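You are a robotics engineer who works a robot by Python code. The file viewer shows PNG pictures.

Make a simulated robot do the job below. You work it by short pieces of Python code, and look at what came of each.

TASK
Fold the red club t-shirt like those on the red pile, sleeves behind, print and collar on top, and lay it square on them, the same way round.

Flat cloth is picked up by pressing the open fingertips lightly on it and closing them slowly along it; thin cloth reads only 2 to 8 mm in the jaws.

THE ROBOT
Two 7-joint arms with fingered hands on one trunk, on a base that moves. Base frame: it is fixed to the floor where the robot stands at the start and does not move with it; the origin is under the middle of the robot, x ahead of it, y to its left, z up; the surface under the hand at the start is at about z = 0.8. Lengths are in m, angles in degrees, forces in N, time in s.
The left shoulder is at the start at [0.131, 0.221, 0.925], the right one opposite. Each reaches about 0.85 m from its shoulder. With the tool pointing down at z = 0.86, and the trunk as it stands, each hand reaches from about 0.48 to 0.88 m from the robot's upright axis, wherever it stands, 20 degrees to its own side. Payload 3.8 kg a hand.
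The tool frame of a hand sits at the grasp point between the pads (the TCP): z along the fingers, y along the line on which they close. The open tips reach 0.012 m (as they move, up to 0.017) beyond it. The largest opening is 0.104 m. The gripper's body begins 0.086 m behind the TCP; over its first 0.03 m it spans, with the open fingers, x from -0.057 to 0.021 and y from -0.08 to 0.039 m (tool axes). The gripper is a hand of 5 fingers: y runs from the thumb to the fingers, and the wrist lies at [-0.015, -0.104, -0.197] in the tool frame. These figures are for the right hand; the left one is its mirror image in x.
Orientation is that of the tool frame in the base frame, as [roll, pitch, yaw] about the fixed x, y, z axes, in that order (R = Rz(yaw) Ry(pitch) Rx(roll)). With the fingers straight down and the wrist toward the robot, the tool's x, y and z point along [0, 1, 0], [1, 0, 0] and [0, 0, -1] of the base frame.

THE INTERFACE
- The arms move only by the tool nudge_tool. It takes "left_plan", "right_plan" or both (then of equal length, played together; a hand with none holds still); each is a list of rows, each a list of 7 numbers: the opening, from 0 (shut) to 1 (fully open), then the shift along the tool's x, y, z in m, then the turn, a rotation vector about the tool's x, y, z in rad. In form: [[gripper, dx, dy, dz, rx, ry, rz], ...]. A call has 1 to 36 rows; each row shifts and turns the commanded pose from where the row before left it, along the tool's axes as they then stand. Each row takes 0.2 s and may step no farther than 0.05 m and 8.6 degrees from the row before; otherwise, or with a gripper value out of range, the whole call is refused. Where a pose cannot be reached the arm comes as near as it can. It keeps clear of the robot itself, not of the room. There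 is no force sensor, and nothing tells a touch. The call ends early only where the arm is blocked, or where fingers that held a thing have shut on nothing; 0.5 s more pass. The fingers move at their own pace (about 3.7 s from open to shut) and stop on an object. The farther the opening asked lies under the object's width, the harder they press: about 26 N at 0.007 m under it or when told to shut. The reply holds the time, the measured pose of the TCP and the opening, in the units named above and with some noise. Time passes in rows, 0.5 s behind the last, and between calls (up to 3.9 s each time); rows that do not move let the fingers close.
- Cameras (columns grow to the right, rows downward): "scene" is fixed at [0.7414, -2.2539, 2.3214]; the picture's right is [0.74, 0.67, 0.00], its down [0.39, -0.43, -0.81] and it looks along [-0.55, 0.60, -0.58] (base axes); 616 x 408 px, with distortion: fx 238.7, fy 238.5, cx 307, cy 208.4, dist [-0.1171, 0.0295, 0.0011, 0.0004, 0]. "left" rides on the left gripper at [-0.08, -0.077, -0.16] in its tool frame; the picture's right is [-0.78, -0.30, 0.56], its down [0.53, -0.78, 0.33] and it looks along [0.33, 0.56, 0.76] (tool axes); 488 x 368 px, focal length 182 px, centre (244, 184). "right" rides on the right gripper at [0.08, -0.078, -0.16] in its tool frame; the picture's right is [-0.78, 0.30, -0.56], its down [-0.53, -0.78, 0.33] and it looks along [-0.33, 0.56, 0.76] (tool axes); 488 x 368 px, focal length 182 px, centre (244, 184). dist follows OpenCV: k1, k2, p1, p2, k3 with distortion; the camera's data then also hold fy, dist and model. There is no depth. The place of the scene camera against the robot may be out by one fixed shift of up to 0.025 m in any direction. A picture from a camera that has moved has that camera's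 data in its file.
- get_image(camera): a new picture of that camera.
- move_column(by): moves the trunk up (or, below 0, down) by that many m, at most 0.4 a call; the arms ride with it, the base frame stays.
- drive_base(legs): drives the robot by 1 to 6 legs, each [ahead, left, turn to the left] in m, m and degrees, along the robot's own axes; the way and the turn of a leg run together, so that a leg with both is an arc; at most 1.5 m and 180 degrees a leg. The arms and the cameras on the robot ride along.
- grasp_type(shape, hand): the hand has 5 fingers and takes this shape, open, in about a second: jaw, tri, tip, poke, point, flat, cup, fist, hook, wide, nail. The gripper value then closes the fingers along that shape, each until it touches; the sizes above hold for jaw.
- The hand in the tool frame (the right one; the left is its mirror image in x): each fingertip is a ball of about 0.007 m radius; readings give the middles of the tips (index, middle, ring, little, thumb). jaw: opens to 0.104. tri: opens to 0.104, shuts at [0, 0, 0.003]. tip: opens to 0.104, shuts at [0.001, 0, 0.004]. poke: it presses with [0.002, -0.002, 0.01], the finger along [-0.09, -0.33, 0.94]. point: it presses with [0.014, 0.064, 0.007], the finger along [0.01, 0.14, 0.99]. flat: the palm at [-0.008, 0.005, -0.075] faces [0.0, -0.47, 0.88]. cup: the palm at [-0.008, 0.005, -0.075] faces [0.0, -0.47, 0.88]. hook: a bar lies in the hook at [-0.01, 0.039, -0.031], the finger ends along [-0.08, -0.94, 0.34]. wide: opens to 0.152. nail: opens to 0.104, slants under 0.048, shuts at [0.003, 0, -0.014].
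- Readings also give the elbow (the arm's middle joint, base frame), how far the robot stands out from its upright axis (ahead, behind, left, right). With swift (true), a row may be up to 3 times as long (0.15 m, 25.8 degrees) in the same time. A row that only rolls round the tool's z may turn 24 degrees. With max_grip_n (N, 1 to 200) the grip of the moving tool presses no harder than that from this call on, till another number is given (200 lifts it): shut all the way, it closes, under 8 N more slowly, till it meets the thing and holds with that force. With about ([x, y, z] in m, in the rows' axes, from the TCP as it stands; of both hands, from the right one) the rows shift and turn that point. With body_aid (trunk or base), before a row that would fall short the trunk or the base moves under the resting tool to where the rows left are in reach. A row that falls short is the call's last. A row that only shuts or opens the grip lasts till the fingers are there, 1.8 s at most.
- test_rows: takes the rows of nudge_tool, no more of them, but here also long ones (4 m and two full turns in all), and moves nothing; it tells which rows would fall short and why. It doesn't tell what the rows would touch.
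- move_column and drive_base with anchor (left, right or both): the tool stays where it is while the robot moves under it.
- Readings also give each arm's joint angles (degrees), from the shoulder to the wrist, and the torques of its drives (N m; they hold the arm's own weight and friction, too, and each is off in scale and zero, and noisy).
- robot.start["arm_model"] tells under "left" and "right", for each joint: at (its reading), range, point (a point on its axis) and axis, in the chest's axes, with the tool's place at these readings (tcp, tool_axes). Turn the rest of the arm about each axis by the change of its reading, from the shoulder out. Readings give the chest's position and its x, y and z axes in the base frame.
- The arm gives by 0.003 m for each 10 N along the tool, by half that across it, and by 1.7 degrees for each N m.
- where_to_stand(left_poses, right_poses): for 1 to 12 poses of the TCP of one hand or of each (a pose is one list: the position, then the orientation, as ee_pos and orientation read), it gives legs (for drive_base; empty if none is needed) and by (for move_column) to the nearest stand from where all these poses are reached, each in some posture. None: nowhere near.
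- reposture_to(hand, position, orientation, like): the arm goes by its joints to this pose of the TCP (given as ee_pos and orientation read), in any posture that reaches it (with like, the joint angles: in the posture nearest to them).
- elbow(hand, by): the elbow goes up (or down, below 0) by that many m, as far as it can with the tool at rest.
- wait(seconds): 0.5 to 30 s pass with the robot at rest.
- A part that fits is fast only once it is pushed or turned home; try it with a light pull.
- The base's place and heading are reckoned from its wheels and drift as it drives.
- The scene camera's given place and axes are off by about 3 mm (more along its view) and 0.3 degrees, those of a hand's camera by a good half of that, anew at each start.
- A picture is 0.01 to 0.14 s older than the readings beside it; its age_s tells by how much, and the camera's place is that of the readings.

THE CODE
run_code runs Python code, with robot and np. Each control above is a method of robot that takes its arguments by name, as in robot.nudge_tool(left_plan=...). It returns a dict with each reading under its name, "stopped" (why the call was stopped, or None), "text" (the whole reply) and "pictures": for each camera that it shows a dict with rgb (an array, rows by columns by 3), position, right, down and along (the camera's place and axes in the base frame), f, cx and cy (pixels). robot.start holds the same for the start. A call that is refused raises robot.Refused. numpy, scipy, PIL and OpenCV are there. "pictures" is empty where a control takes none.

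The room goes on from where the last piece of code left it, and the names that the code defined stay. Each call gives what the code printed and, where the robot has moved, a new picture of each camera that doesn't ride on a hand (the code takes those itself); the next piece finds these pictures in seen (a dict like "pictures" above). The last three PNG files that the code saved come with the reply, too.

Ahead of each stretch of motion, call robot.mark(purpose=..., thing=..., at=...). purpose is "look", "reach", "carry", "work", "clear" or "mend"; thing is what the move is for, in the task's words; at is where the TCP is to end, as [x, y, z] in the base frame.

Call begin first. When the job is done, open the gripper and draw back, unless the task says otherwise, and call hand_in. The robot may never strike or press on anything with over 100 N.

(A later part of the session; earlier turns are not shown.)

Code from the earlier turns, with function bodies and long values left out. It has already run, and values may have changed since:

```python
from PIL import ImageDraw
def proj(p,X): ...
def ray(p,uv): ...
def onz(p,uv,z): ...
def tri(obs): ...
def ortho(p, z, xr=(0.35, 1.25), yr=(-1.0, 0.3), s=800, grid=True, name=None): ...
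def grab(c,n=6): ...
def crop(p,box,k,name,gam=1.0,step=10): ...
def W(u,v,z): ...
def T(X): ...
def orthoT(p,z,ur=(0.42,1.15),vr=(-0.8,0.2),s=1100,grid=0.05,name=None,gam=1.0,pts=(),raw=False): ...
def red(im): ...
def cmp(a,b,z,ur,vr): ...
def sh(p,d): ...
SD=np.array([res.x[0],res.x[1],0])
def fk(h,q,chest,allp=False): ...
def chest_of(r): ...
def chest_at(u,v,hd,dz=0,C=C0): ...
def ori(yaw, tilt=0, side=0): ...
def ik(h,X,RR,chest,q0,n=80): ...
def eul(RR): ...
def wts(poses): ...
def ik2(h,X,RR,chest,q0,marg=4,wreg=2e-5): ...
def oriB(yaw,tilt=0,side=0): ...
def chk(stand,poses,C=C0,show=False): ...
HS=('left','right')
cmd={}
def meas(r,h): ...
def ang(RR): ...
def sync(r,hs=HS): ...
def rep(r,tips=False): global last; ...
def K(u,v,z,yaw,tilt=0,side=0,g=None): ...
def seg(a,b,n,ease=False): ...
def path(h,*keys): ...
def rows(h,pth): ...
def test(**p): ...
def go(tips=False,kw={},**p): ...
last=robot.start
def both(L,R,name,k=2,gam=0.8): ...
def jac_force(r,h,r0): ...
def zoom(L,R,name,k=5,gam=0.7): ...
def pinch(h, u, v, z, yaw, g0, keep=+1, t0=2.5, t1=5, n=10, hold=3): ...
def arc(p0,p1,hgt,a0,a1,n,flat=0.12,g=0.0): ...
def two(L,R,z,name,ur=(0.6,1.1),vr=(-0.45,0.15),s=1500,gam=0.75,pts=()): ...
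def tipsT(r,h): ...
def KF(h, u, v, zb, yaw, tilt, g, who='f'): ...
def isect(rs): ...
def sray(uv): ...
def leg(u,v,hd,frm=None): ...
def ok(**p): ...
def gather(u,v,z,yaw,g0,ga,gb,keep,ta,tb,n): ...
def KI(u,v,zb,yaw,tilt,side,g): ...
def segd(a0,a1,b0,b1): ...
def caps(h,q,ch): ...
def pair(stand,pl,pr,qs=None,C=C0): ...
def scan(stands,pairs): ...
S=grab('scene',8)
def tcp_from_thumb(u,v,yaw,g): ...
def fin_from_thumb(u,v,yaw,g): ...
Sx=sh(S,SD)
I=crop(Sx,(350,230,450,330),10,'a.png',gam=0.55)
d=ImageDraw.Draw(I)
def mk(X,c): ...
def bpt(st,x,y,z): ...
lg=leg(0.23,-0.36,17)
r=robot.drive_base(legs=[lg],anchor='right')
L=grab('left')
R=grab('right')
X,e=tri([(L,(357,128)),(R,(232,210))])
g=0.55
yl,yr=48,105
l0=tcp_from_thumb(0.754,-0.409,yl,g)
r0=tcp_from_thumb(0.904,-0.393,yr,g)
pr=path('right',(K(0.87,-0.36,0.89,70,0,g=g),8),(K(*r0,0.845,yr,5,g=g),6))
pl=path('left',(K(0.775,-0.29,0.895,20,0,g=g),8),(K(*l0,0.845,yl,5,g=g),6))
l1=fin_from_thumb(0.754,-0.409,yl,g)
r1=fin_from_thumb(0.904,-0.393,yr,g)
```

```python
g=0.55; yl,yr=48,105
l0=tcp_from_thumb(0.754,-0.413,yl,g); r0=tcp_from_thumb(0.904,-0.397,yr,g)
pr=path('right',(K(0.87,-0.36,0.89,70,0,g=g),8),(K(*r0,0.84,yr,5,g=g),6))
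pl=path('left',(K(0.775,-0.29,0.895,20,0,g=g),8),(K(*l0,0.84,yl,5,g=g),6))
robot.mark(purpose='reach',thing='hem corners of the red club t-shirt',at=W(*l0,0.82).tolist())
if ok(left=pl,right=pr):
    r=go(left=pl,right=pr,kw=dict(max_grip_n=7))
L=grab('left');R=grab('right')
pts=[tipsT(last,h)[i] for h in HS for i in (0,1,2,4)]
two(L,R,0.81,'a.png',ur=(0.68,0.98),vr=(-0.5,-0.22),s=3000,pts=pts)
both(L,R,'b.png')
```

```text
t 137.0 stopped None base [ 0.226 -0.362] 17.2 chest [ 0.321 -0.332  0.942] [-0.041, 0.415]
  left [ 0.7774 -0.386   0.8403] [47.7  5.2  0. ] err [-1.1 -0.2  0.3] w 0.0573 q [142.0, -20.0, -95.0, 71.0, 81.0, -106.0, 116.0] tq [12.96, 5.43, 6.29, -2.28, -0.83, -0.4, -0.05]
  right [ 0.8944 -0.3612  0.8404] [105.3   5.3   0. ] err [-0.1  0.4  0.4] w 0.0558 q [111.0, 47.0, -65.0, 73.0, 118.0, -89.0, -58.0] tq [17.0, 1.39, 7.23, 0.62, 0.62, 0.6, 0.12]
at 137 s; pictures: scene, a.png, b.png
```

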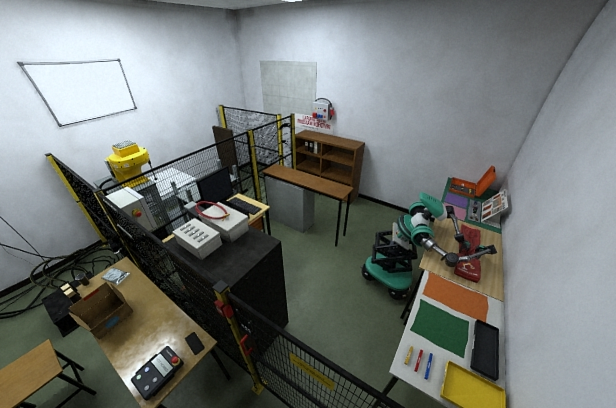

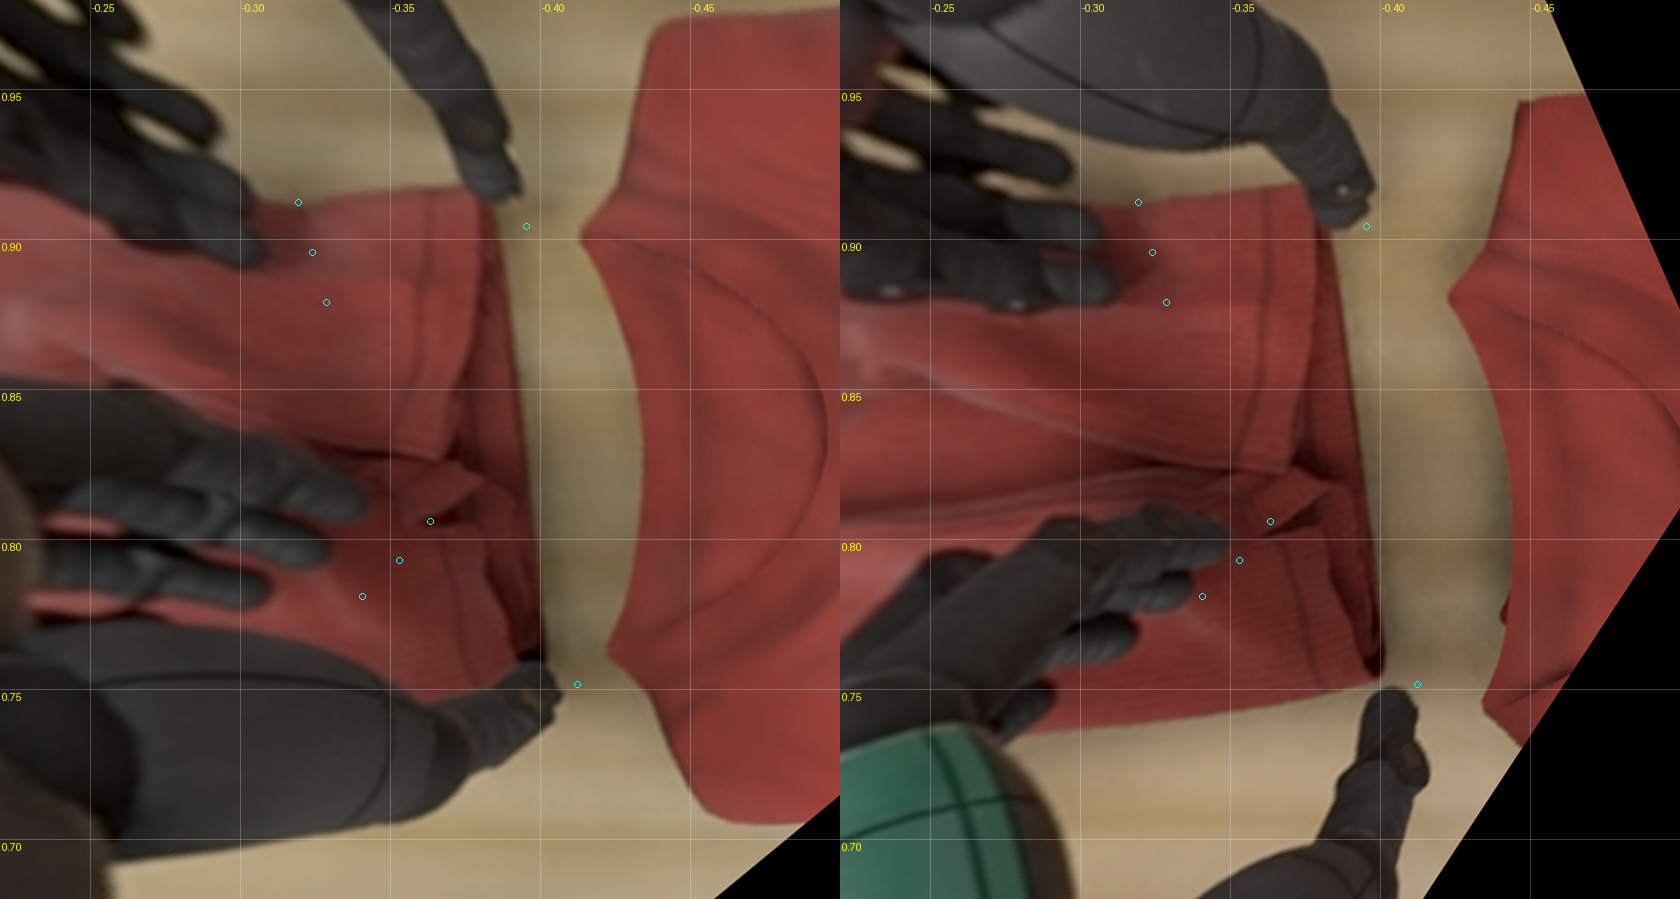

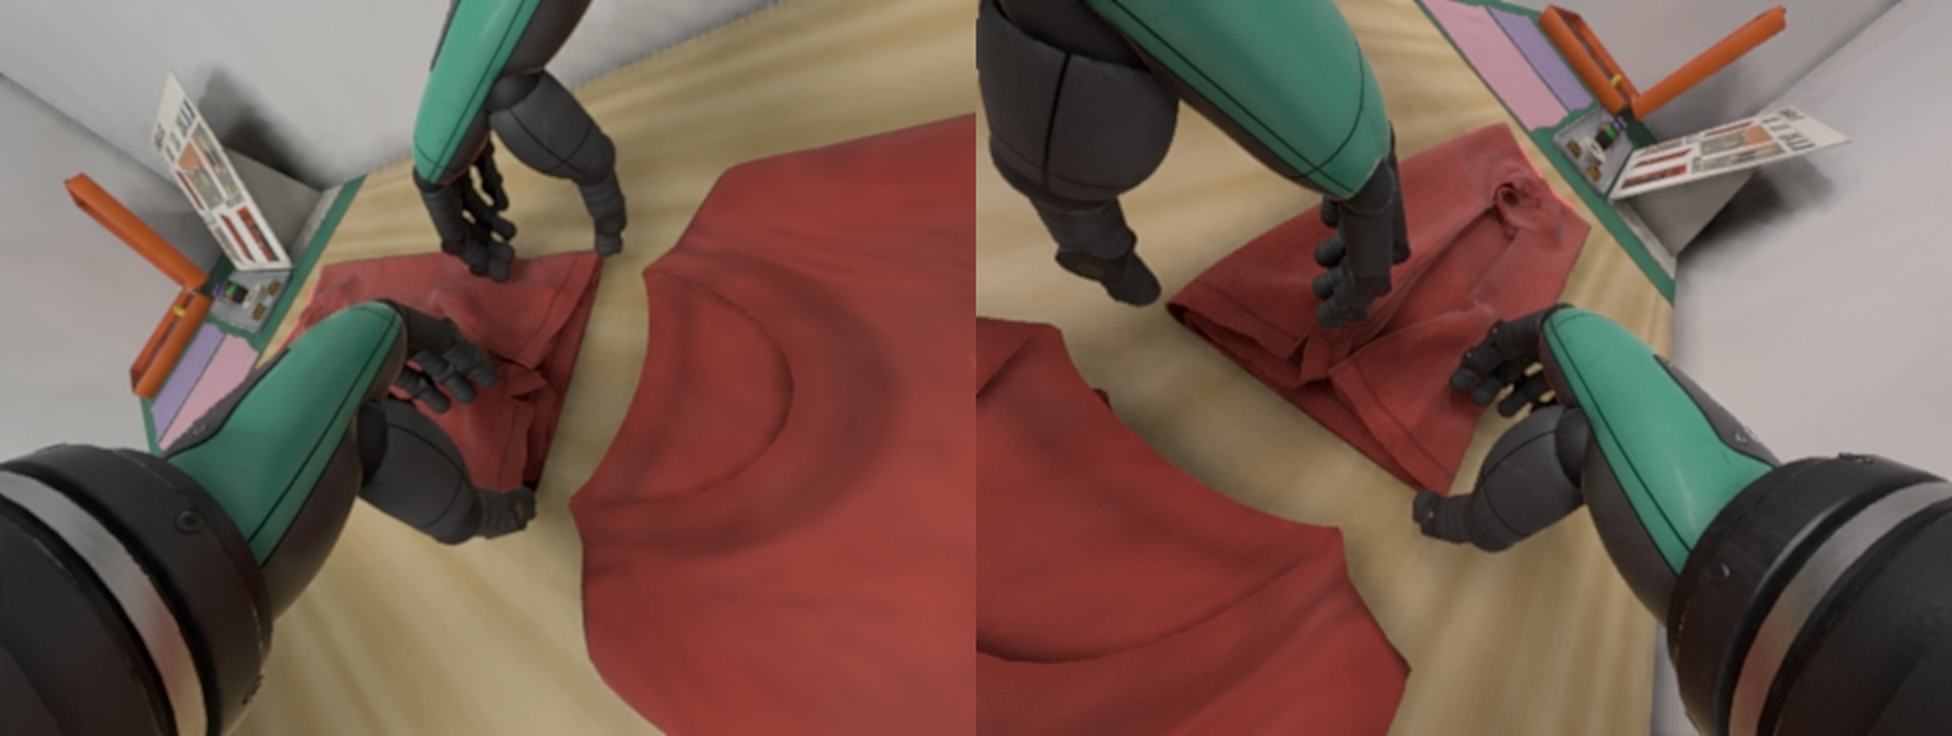

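```python
Lp,Rp=L,R
for a,b in [((322,135.5),(181,264)),((285,249),(41,163)),((362,85),(217,333))]:
    X,e=tri([(L,a),(R,b)]); print(T(X).round(4),e)
r0_=last
l0=(l0[0]+0.001,l0[1]+0.001)
pl=path('left',(K(*l0,0.8165,yl,5,g=g),5,1))+[K(*l0,0.8165,yl,5,g=g)]
pr=path('right',(K(*r0,0.8165,yr,5,g=g),5,1))+[K(*r0,0.8165,yr,5,g=g)]
if ok(left=pl,right=pr): r=go(left=pl,right=pr,tips=True)
for h in HS: print(h,jac_force(r,h,r0_),tipsT(r,h).round(4).tolist())
L=grab('left');R=grab('right'); both(L,R,'b.png')
```

```text
[ 0.8724 -0.4345  0.8509] [array([-1.3,  0.4]), array([-0.4,  1.7])]
[ 0.767  -0.4421  0.8517] [array([-0.1,  0. ]), array([-0.1,  0.1])]
[ 0.9208 -0.4536  0.8551] [array([-2.4,  1.3]), array([-0.3,  3.6])]
t 138.7 stopped None base [ 0.226 -0.362] 17.2 chest [ 0.321 -0.332  0.943] [-0.041, 0.415]
  left [ 0.7787 -0.3847  0.8184] [47.8  5.1 -0.1] err [-0.8  0.1  1.9] w 0.0573 q [140.0, -20.0, -97.0, 72.0, 79.0, -104.0, 117.0] tq [12.43, 4.59, 5.74, -2.27, -0.43, -0.57, -0.11]
     tips [[-0.0062, 0.0356, 0.0047], [0.0105, 0.0347, 0.0038], [0.0276, 0.0361, 0.0001], [0.0433, 0.0381, -0.0124], [-0.0001, -0.0372, 0.0021]]
  right [ 0.8948 -0.3616  0.8188] [ 1.052e+02  5.100e+00 -1.000e-01] err [0.3 0.1 2.3] w 0.0564 q [108.0, 48.0, -65.0, 75.0, 117.0, -87.0, -59.0] tq [14.3, 0.89, 5.89, 0.13, 0.24, 0.1, 0.06]
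     tips [[0.0064, 0.0362, 0.0045], [-0.011, 0.0351, 0.0039], [-0.0282, 0.0356, -0.0003], [-0.0414, 0.0384, -0.0121], [-0.0005, -0.0363, 0.0038]]
left [-0.6 -0.  -1.7] [[0.8074, -0.3623, 0.8169], [0.7944, -0.3518, 0.8177], [0.7824, -0.3395, 0.8215], [0.7714, -0.3283, 0.8341], [0.754, -0.4121, 0.813]]
right [ 0.1  0.6 -4.8] [[0.8791, -0.3281, 0.8175], [0.8962, -0.3246, 0.8181], [0.9127, -0.32, 0.8223], [0.925, -0.3149, 0.8343], [0.9047, -0.396, 0.8118]]
at 139 s; pictures: scene, b.png
```

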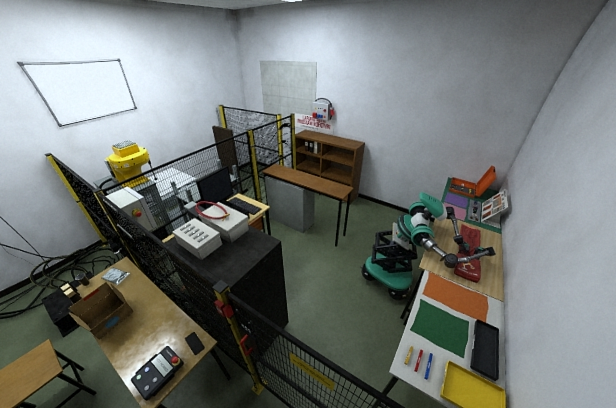

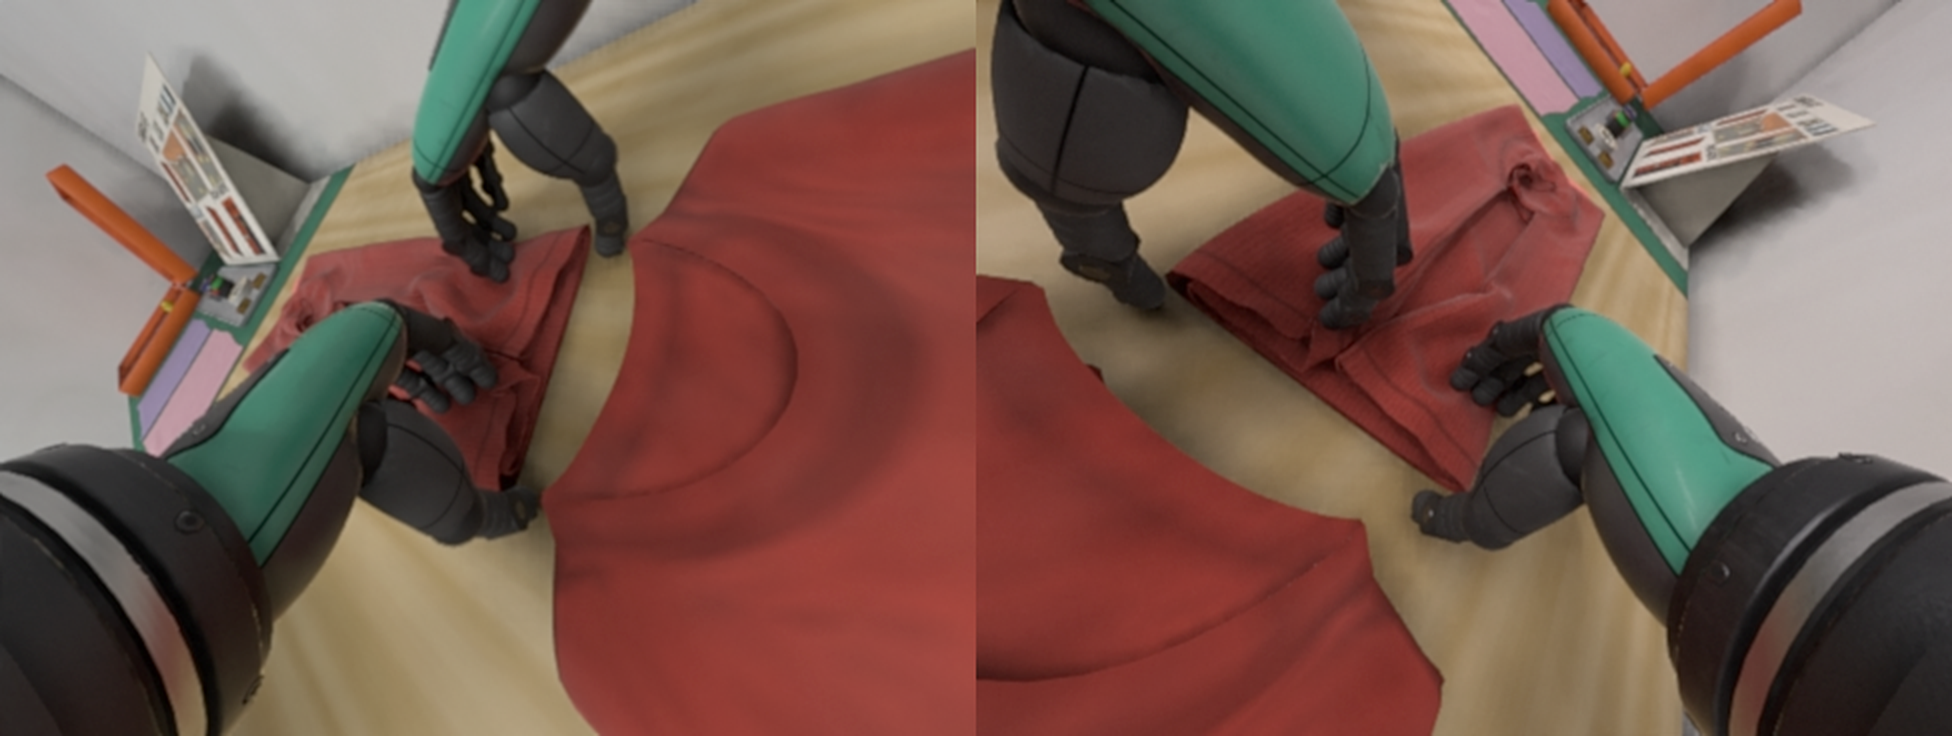

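```python
robot.mark(purpose='work',thing='pinch the hem corners of the red club t-shirt',at=W(0.795,-0.362,0.815).tolist())
pl=gather(*l0,0.8155,yl,g,g,0.22,+1,5,8,9); pr=gather(*r0,0.8155,yr,g,g,0.22,+1,5,8,9)
if ok(left=pl,right=pr): r=go(left=pl,right=pr,tips=True,kw=dict(max_grip_n=7))
for h in HS: print(h,jac_force(r,h,r0_),tipsT(r,h).round(4).tolist())
L=grab('left');R=grab('right'); both(L,R,'b.png'); zoom(L,R,'a.png')
```

```text
t 142.2 stopped None base [ 0.226 -0.362] 17.2 chest [ 0.321 -0.332  0.942] [-0.041, 0.415]
  left [ 0.7906 -0.3724  0.8165] [48.2  7.8 -0.2] err [-0.4 -0.4  1. ] w 0.0168 q [138.0, -19.0, -97.0, 72.0, 75.0, -106.0, 117.0] tq [12.26, 4.14, 5.73, -1.81, -0.53, -0.36, -0.02]
     tips [[-0.0057, 0.0164, 0.0037], [0.0107, 0.016, 0.0028], [0.0267, 0.0108, -0.0002], [0.0431, 0.0129, -0.0116], [-0.0005, -0.0142, 0.0027]]
  right [ 0.8903 -0.3451  0.8173] [105.3   8.   -0.2] err [ 0.2 -0.1  1.8] w 0.0186 q [107.0, 47.0, -64.0, 75.0, 118.0, -85.0, -59.0] tq [14.39, 1.74, 6.29, -0.12, 0.06, 0.14, -0.01]
     tips [[0.0057, 0.0155, 0.0029], [-0.0111, 0.0155, 0.0042], [-0.0289, 0.0101, -0.0003], [-0.0432, 0.012, -0.0117], [0.0005, -0.0125, 0.0025]]
left [-0.7 -0.9 -2.2] [[0.806, -0.3638, 0.8151], [0.7934, -0.3532, 0.8159], [0.7778, -0.3467, 0.8181], [0.7659, -0.3353, 0.8296], [0.7818, -0.383, 0.8119]]
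right [ 0.6 -0.7 -4.2] [[0.8807, -0.3314, 0.8166], [0.8968, -0.3268, 0.8153], [0.9156, -0.3279, 0.8191], [0.9293, -0.3239, 0.8307], [0.893, -0.3569, 0.8131]]
at 142 s; pictures: scene, b.png, a.png
```

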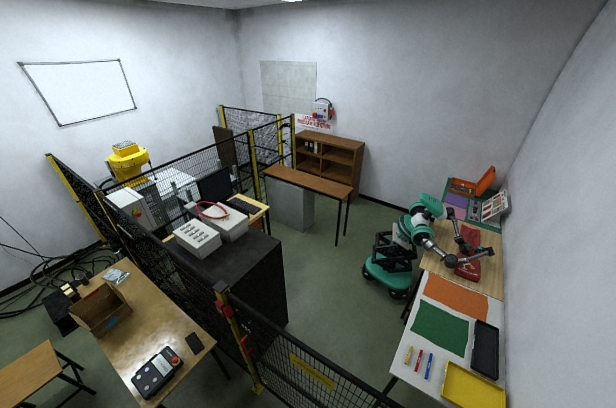

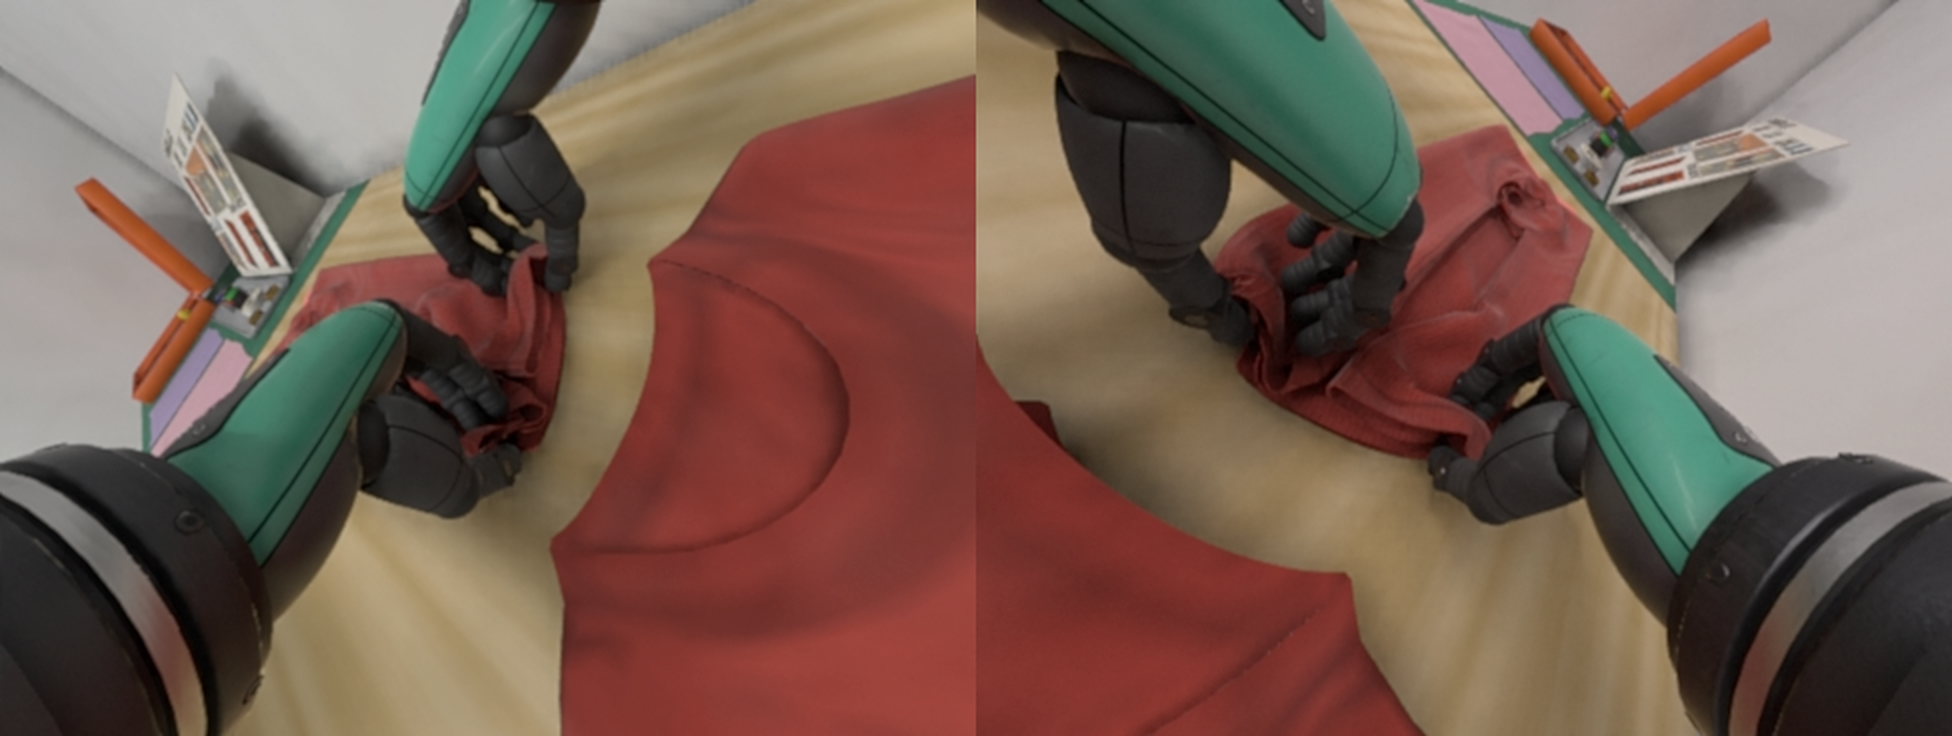

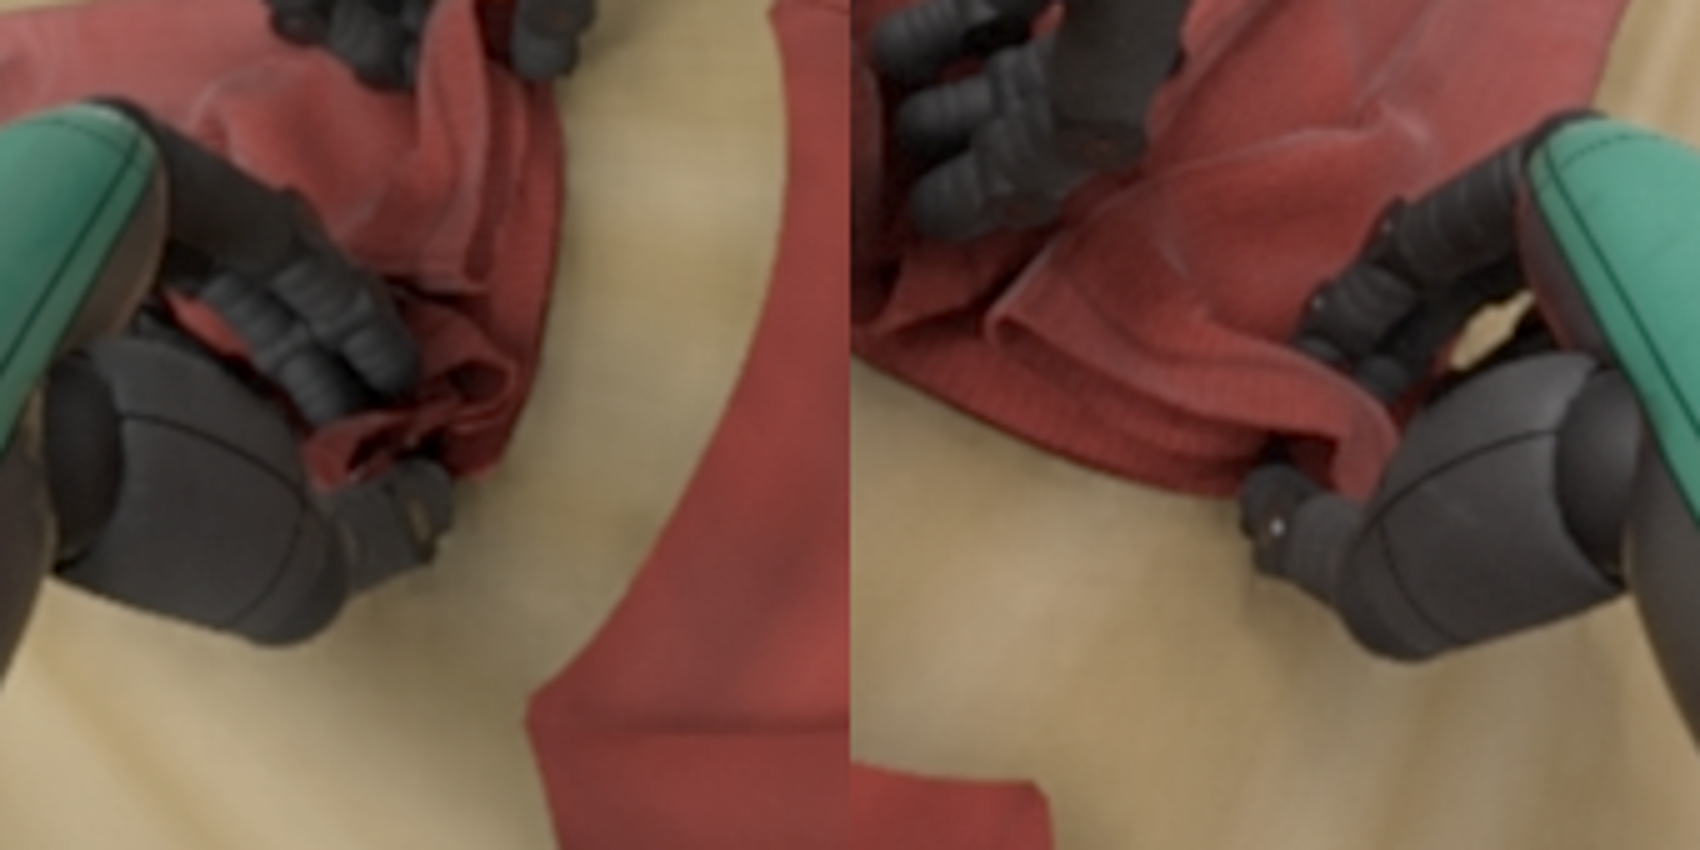

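```python
pl=gather(*l0,0.8155,yl,g,0.12,0.0,+1,8,8,3); pr=gather(*r0,0.8155,yr,g,0.14,0.0,+1,8,8,3)
# keep the hands where they are (only 3 mm on), let the grip close
a=T(cmd['left'][0]);b=T(cmd['right'][0])
kl=K(a[0]+0.002,a[1]+0.002,0.8155,yl,8,g=0);kr=K(b[0]-0.001,b[1]+0.003,0.8155,yr,8,g=0)
r=go(left=[kl]*4,right=[kr]*4,tips=True,kw=dict(max_grip_n=14))
wl,wr=r['left_gripper_width'],r['right_gripper_width']
L=grab('left');R=grab('right'); zoom(L,R,'a.png')
```

```text
t 143.5 stopped None base [ 0.226 -0.362] 17.2 chest [ 0.321 -0.332  0.942] [-0.041, 0.415]
  left [ 0.7927 -0.3694  0.8159] [48.2  7.9 -0.2] err [-0.3  0.6  0.4] w 0.0099 q [138.0, -19.0, -97.0, 72.0, 74.0, -105.0, 116.0] tq [13.02, 3.37, 6.18, -1.72, -0.42, -0.38, -0.04]
     tips [[-0.006, 0.0122, 0.0021], [0.0109, 0.01, 0.003], [0.0271, 0.008, 0.0001], [0.0425, 0.0082, -0.0122], [-0.0007, -0.0051, 0.0011]]
  right [ 0.8895 -0.3418  0.8172] [105.3   8.1  -0.2] err [0.4 0.3 1.7] w 0.012 q [107.0, 47.0, -64.0, 76.0, 118.0, -84.0, -58.0] tq [14.61, 2.21, 6.41, -0.09, 0.01, 0.16, 0.04]
     tips [[0.006, 0.0109, 0.0029], [-0.0112, 0.0122, 0.0029], [-0.0275, 0.0084, -0.0001], [-0.042, 0.0104, -0.0123], [0.0017, -0.0063, -0.0005]]
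at 144 s; pictures: scene, a.png
```

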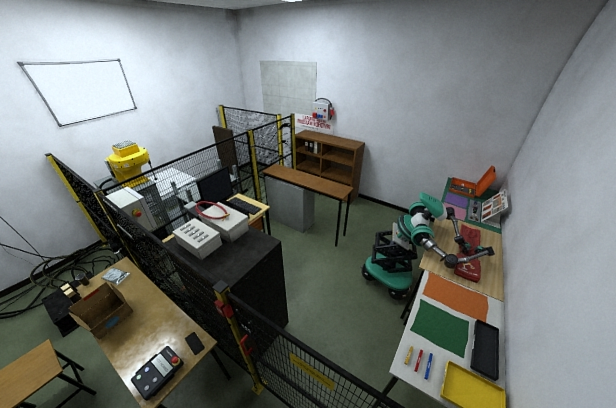

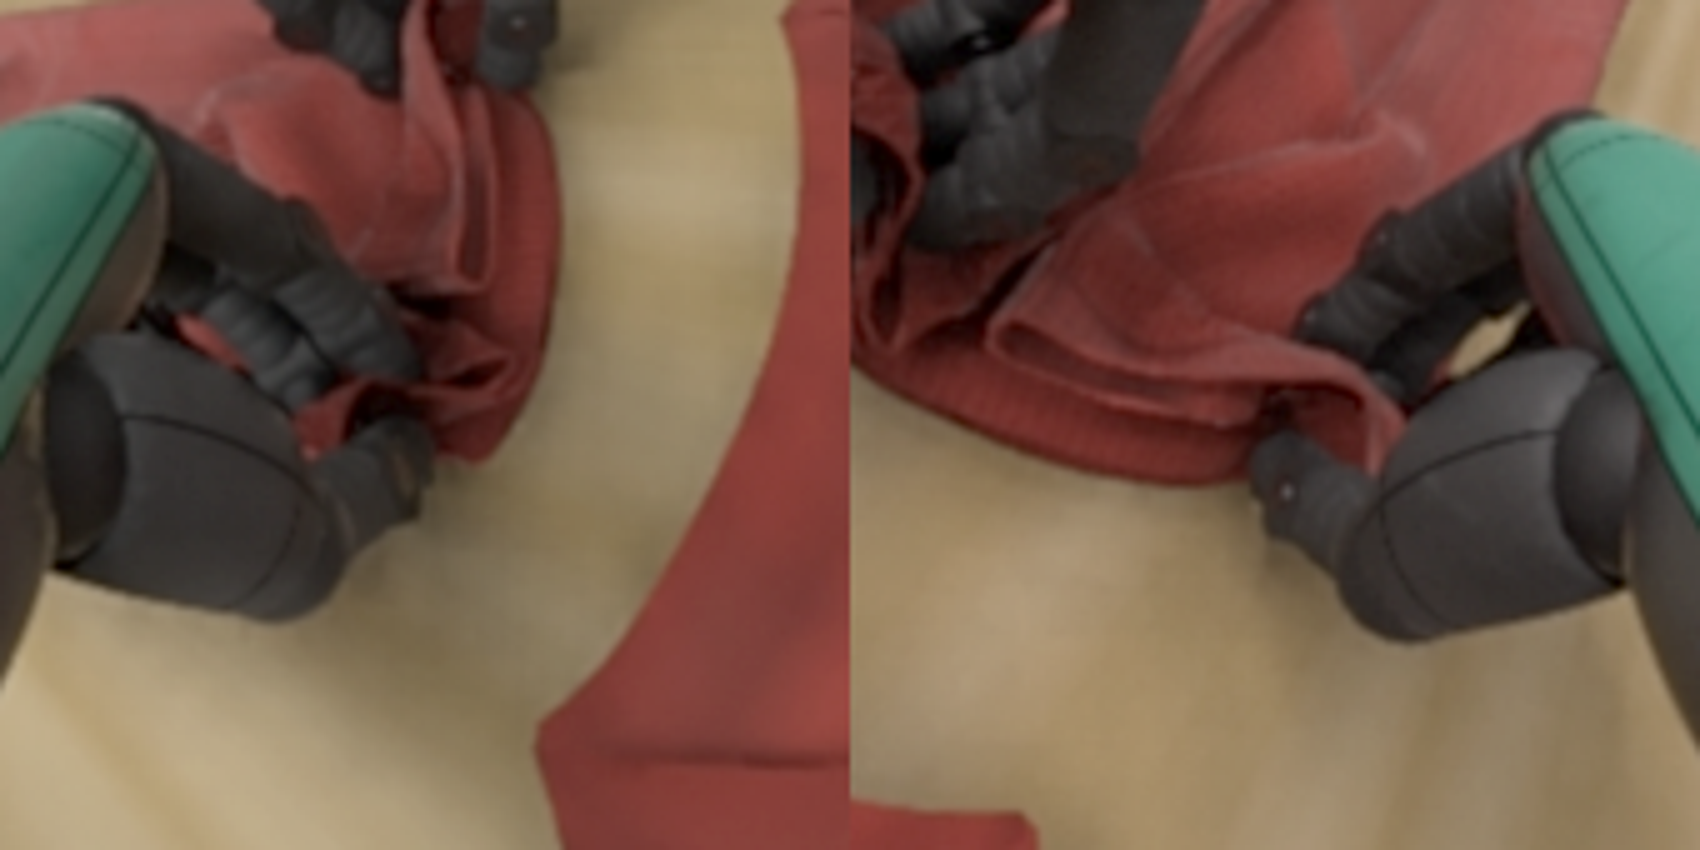

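```python
VC=-0.158
def arcpt(h,th):
    v0={'left':-0.369,'right':-0.342}[h]; Rr=VC-v0; t=np.radians(th); s=th/180
    k=1-0.06*abs(np.sin(t))-0.04*abs(np.sin(2*t))
    u={'left':0.793-0.019*min(1,2*s)**0.7,'right':0.889-0.005*min(1,2*s)}[h]
    v=VC-Rr*np.cos(t)*k-0.012*s; z=0.816+Rr*np.sin(t)*k+0.03*s**2
    return u,v,z
ths=np.linspace(0,78,15)[1:]
pl=[K(*arcpt('left',t),48-4*t/78,8-4*t/78,g=0) for t in ths]
pr=[K(*arcpt('right',t),105,8-4*t/78,g=0) for t in ths]
print(np.round([arcpt('left',t) for t in (0,39,78,102,140,180)],3)); print(np.round([arcpt('right',t) for t in (0,39,78,102,140,180)],3))
robot.mark(purpose='work',thing='fold the red club t-shirt in half, hem to collar',at=W(*arcpt('left',180)).tolist())
if ok(left=pl,right=pr): r=go(left=pl,right=pr)
L=grab('left');R=grab('right'); both(L,R,'b.png'); S=grab('scene',6); crop(S,(420,190,520,300),9,'a.png',gam=0.7)
```

```text
[[ 0.793 -0.369  0.816]
 [ 0.782 -0.312  0.94 ]
 [ 0.776 -0.204  1.013]
 [ 0.774 -0.124  1.017]
 [ 0.774 -0.018  0.959]
 [ 0.774  0.041  0.846]]
[[ 0.889 -0.342  0.816]
 [ 0.887 -0.293  0.924]
 [ 0.885 -0.199  0.988]
 [ 0.884 -0.129  0.992]
 [ 0.884 -0.037  0.943]
 [ 0.884  0.014  0.846]]
t 146.9 stopped None base [ 0.226 -0.362] 17.2 chest [ 0.322 -0.332  0.942] [-0.041, 0.415]
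  left [ 0.7756 -0.203   1.0121] [44.  4.  0.] err [-0.2  0.8 -0.5] w 0.0036 q [153.0, 12.0, -86.0, 83.0, 84.0, -110.0, 91.0] tq [14.85, 1.61, 6.59, -2.88, -0.79, -0.22, -0.03]
  right [ 0.884  -0.1985  0.9875] [105.3   4.1   0. ] err [-0.7  0.1 -0.6] w 0.0066 q [133.0, 10.0, -65.0, 34.0, 113.0, -97.0, -52.0] tq [18.42, 1.1, 4.79, 0.98, 0.56, 0.68, 0.08]
at 147 s; pictures: scene, b.png, a.png
```

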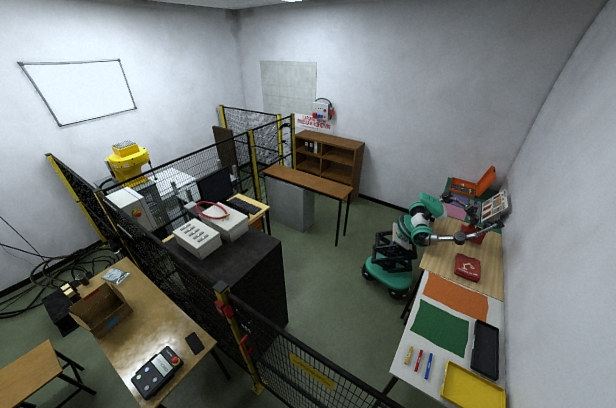

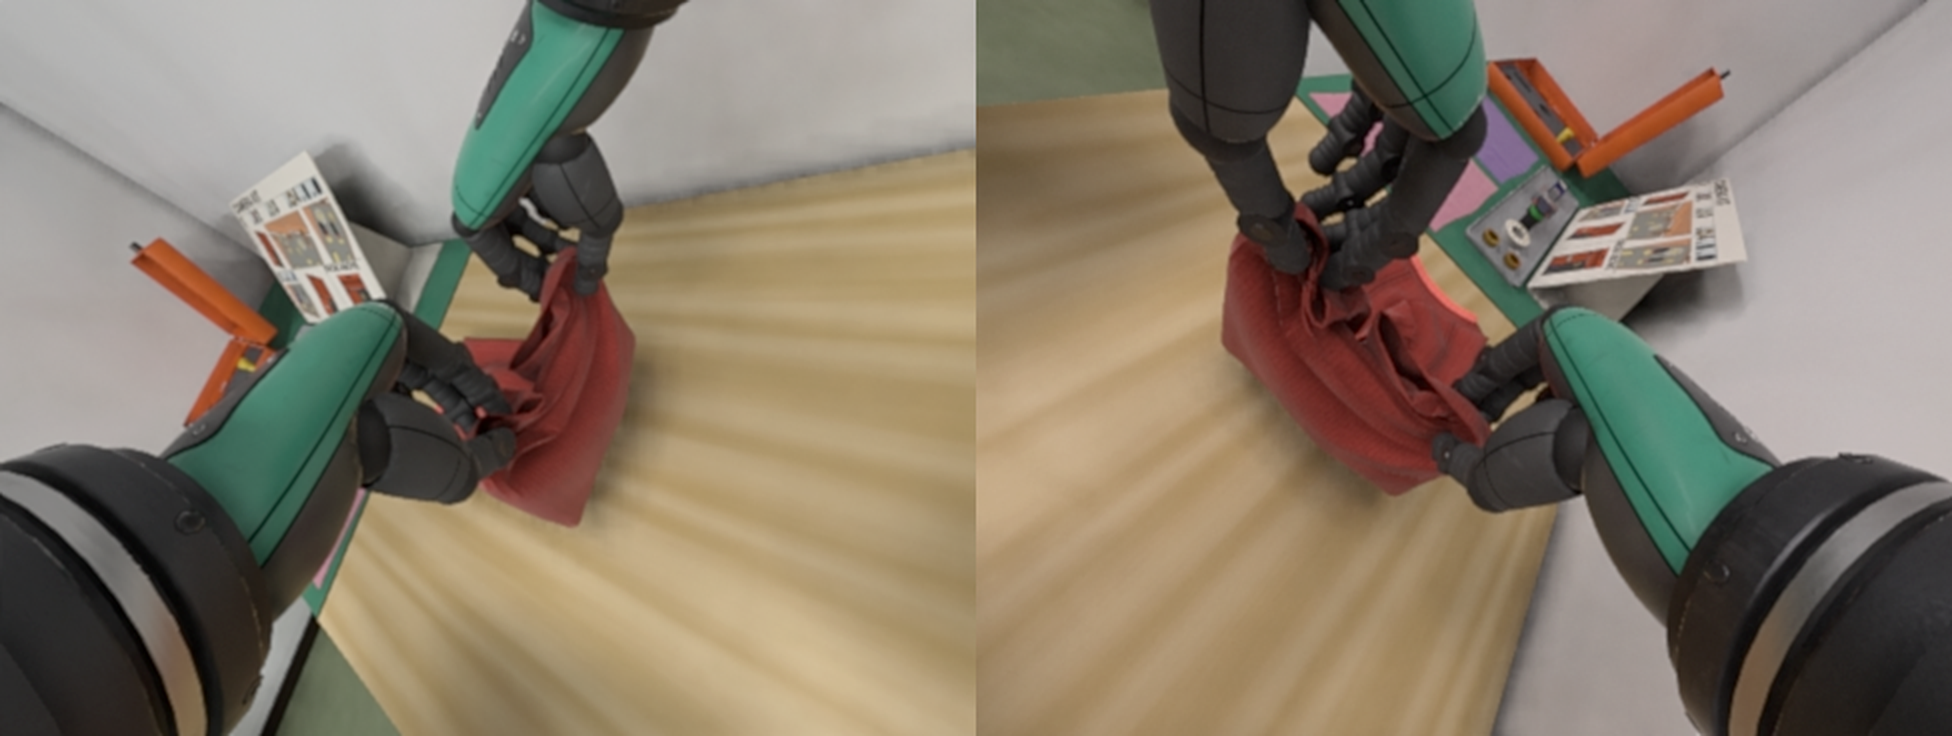

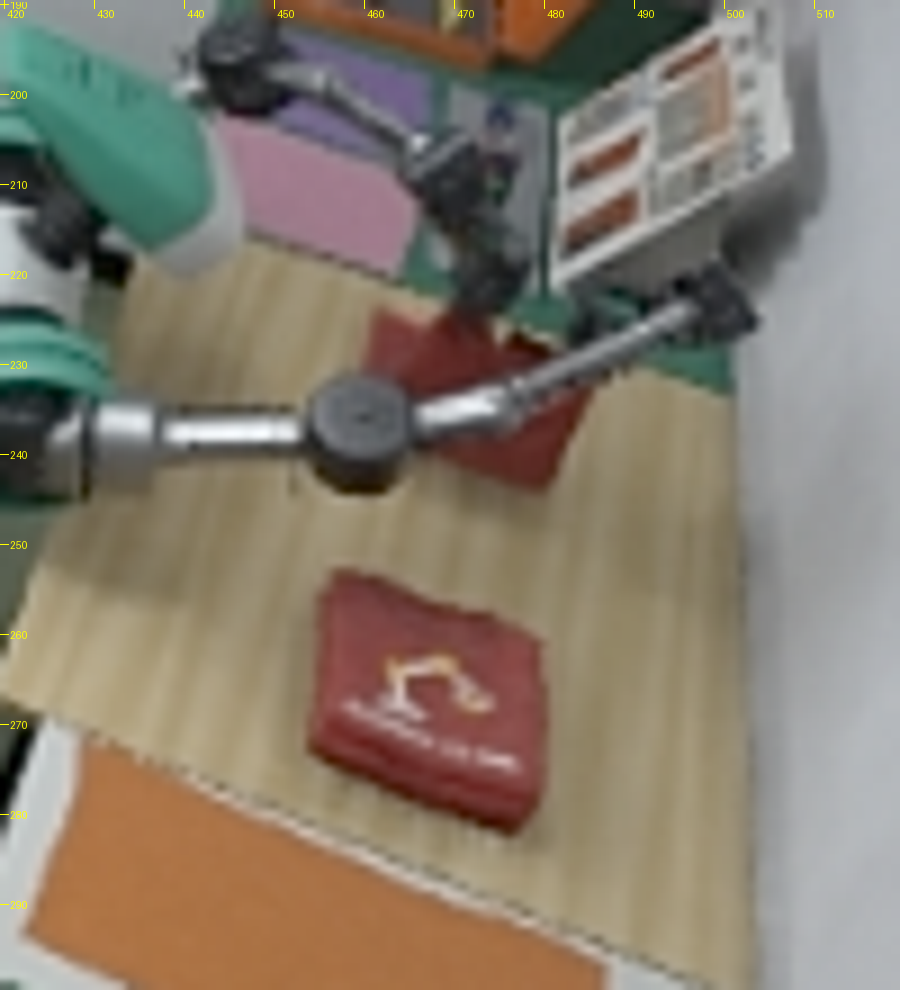

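```python
for a,b in [((289,262),(124,171)),((317,170),(210,247))]:
    X,e=tri([(L,a),(R,b)]); print(T(X).round(4),e, T(onz(L,a,0.82)).round(3),T(onz(R,b,0.82)).round(3))
two(L,R,0.815,'a.png',ur=(0.65,1.0),vr=(-0.35,0.15),s=1800)
zoom(L,R,'b.png')
prs=[((0.774,-0.124,1.017,44,4),(0.884,-0.129,0.992,105,4)),((0.774,-0.018,0.959,42,4),(0.884,-0.037,0.943,105,4)),
 ((0.774,0.041,0.846,42,4),(0.884,0.014,0.846,105,4)),((0.774,0.041,0.846,38,0),(0.884,0.014,0.846,100,0)),((0.77,0.09,0.85,40,20),(0.895,0.08,0.85,95,20)),
 ((0.75,-0.135,0.82,60,8),(0.895,-0.135,0.82,115,8))]
scan([(0.228,-0.28,17.2),(0.228,-0.27,17.2),(0.228,-0.25,17.2)],prs)
```

```text
[ 0.7366 -0.1892  0.8444] [array([-0.7, -0.2]), array([-0.6,  0.6])] [ 0.734 -0.18   0.82 ] [ 0.729 -0.178  0.82 ]
[ 0.9242 -0.1777  0.8207] [array([-1.5, -0.3]), array([-1.1,  1.3])] [ 0.924 -0.181  0.82 ] [ 0.925 -0.174  0.82 ]
(0.228, -0.28, 17.2)   0   0  25 |   0   5  22 |   0   7  20 |   0   5   9 |   0   6  53 |   0   0  48
(0.228, -0.27, 17.2)   0   0  25 |   0   2  25 |   0   3  23 |   0   1  13 |   0   1  58 |   0   0  48
(0.228, -0.25, 17.2)   0   0  25 |   0   0  26 |   0   0  26 |   0   0  13 |   0   0  59 |   0   0  47
at 147 s; pictures: a.png, b.png
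```

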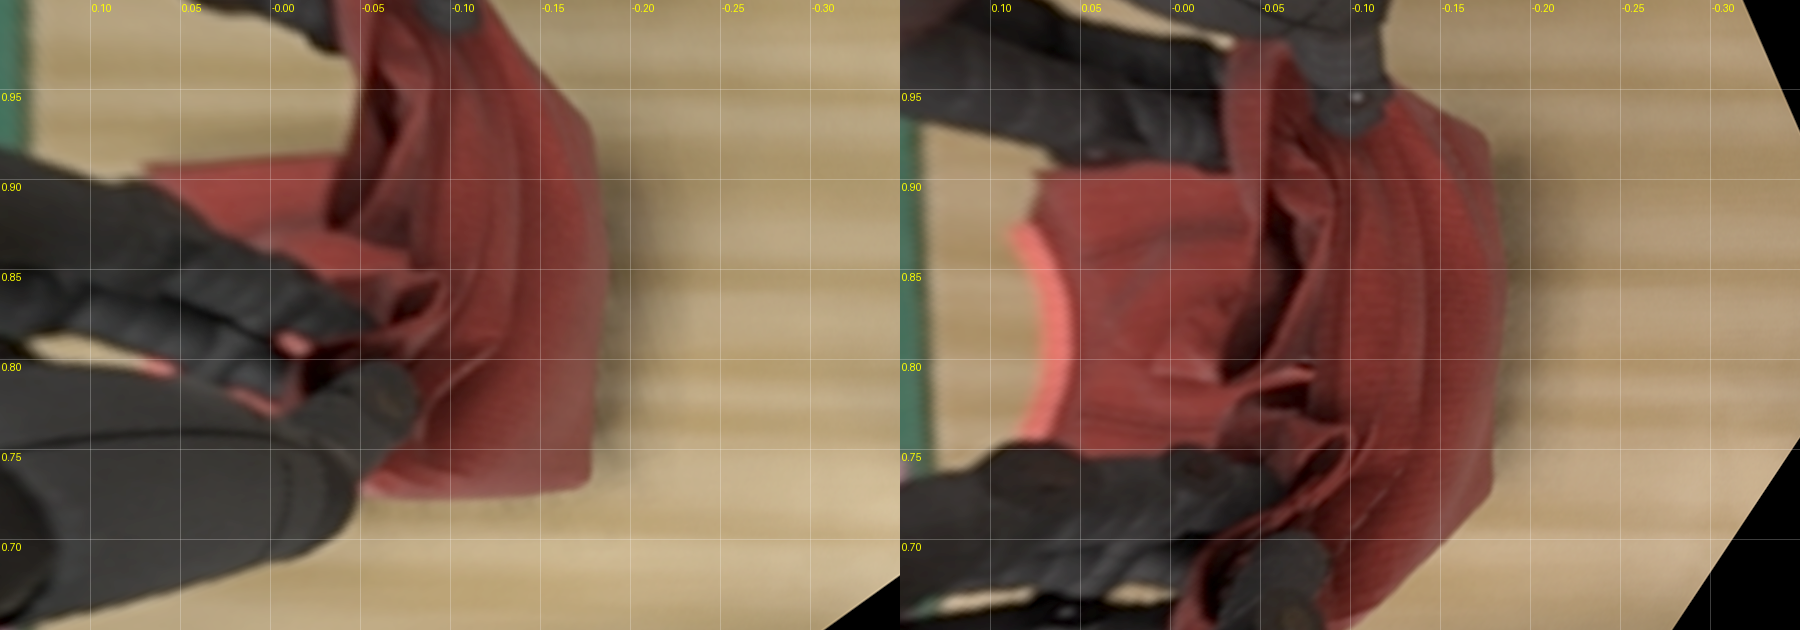

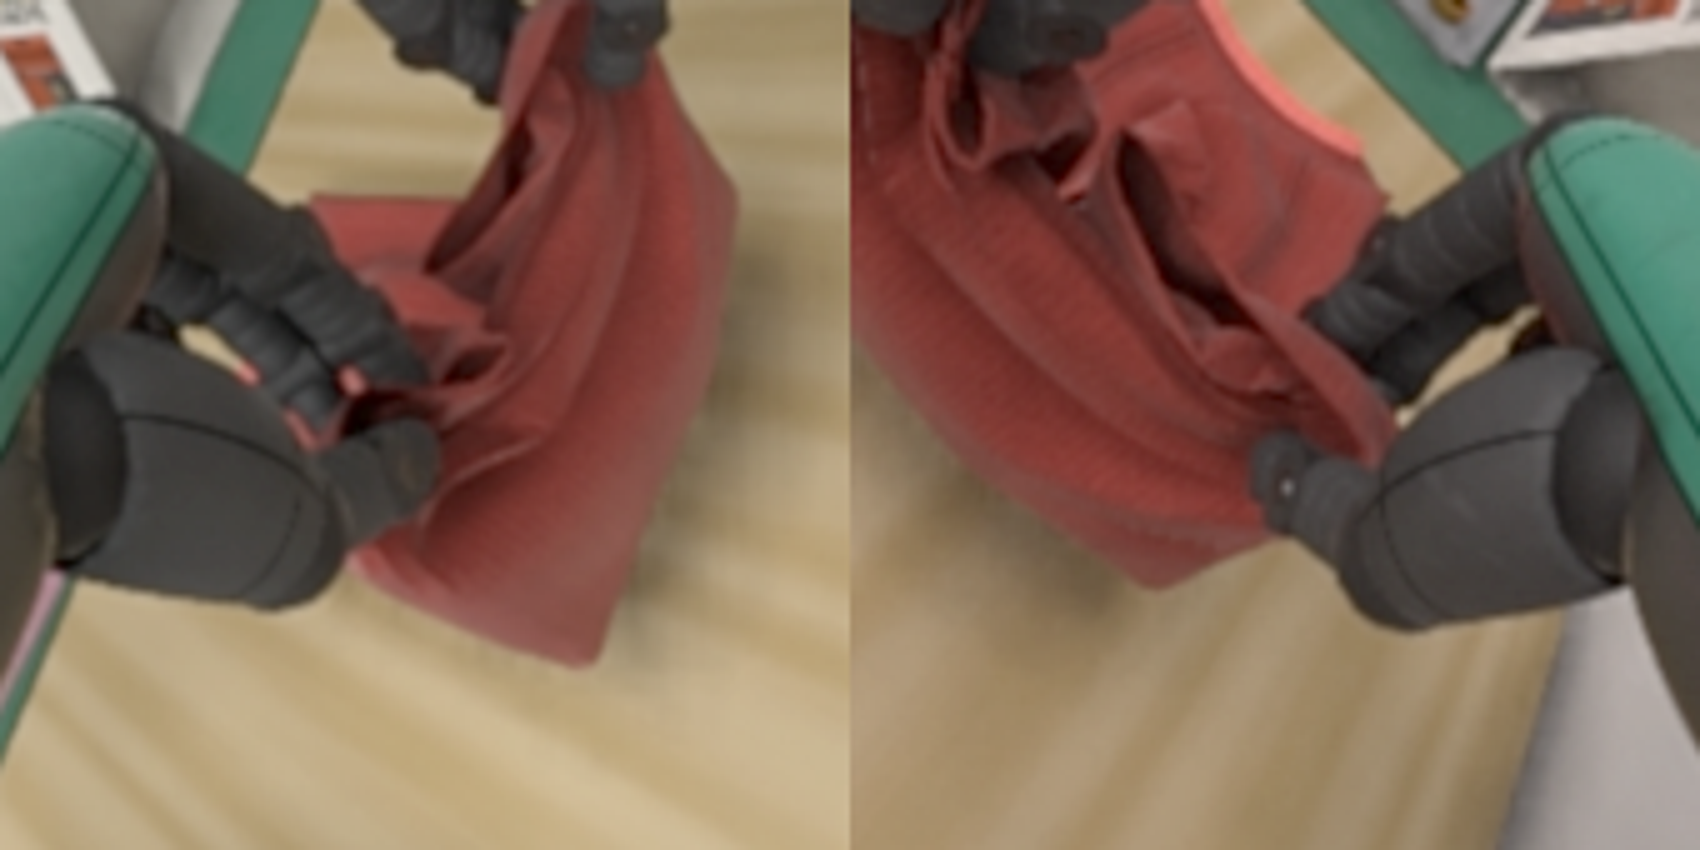

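```python
lg=leg(0.227,-0.262,17.2); print(lg)
r=robot.drive_base(legs=[lg]); sync(r); rep(r)
L=grab('left');R=grab('right')
two(L,R,0.815,'a.png',ur=(0.65,1.0),vr=(-0.35,0.15),s=1800); both(L,R,'b.png')
```

```text
[0.03006611662085972, 0.094900840850358, 0.05000000000000071]
t 149.1 stopped None base [ 0.229 -0.262] 17.0 chest [ 0.323 -0.234  0.942] [-0.041, 0.415]
  left [ 0.7774 -0.1065  1.0122] [43.9  4.   0.1] err [0. 0. 0.] w 0.0036 q [153.0, 11.0, -86.0, 83.0, 84.0, -110.0, 91.0] tq [14.39, 2.11, 6.43, -2.97, -0.82, -0.17, -0.01]
  right [ 0.8853 -0.1024  0.9875] [105.1   4.2   0. ] err [0. 0. 0.] w 0.0066 q [133.0, 10.0, -65.0, 34.0, 113.0, -97.0, -52.0] tq [18.52, 1.25, 4.62, 0.91, 0.63, 0.62, 0.06]
at 150 s; pictures: scene, a.png, b.png
```

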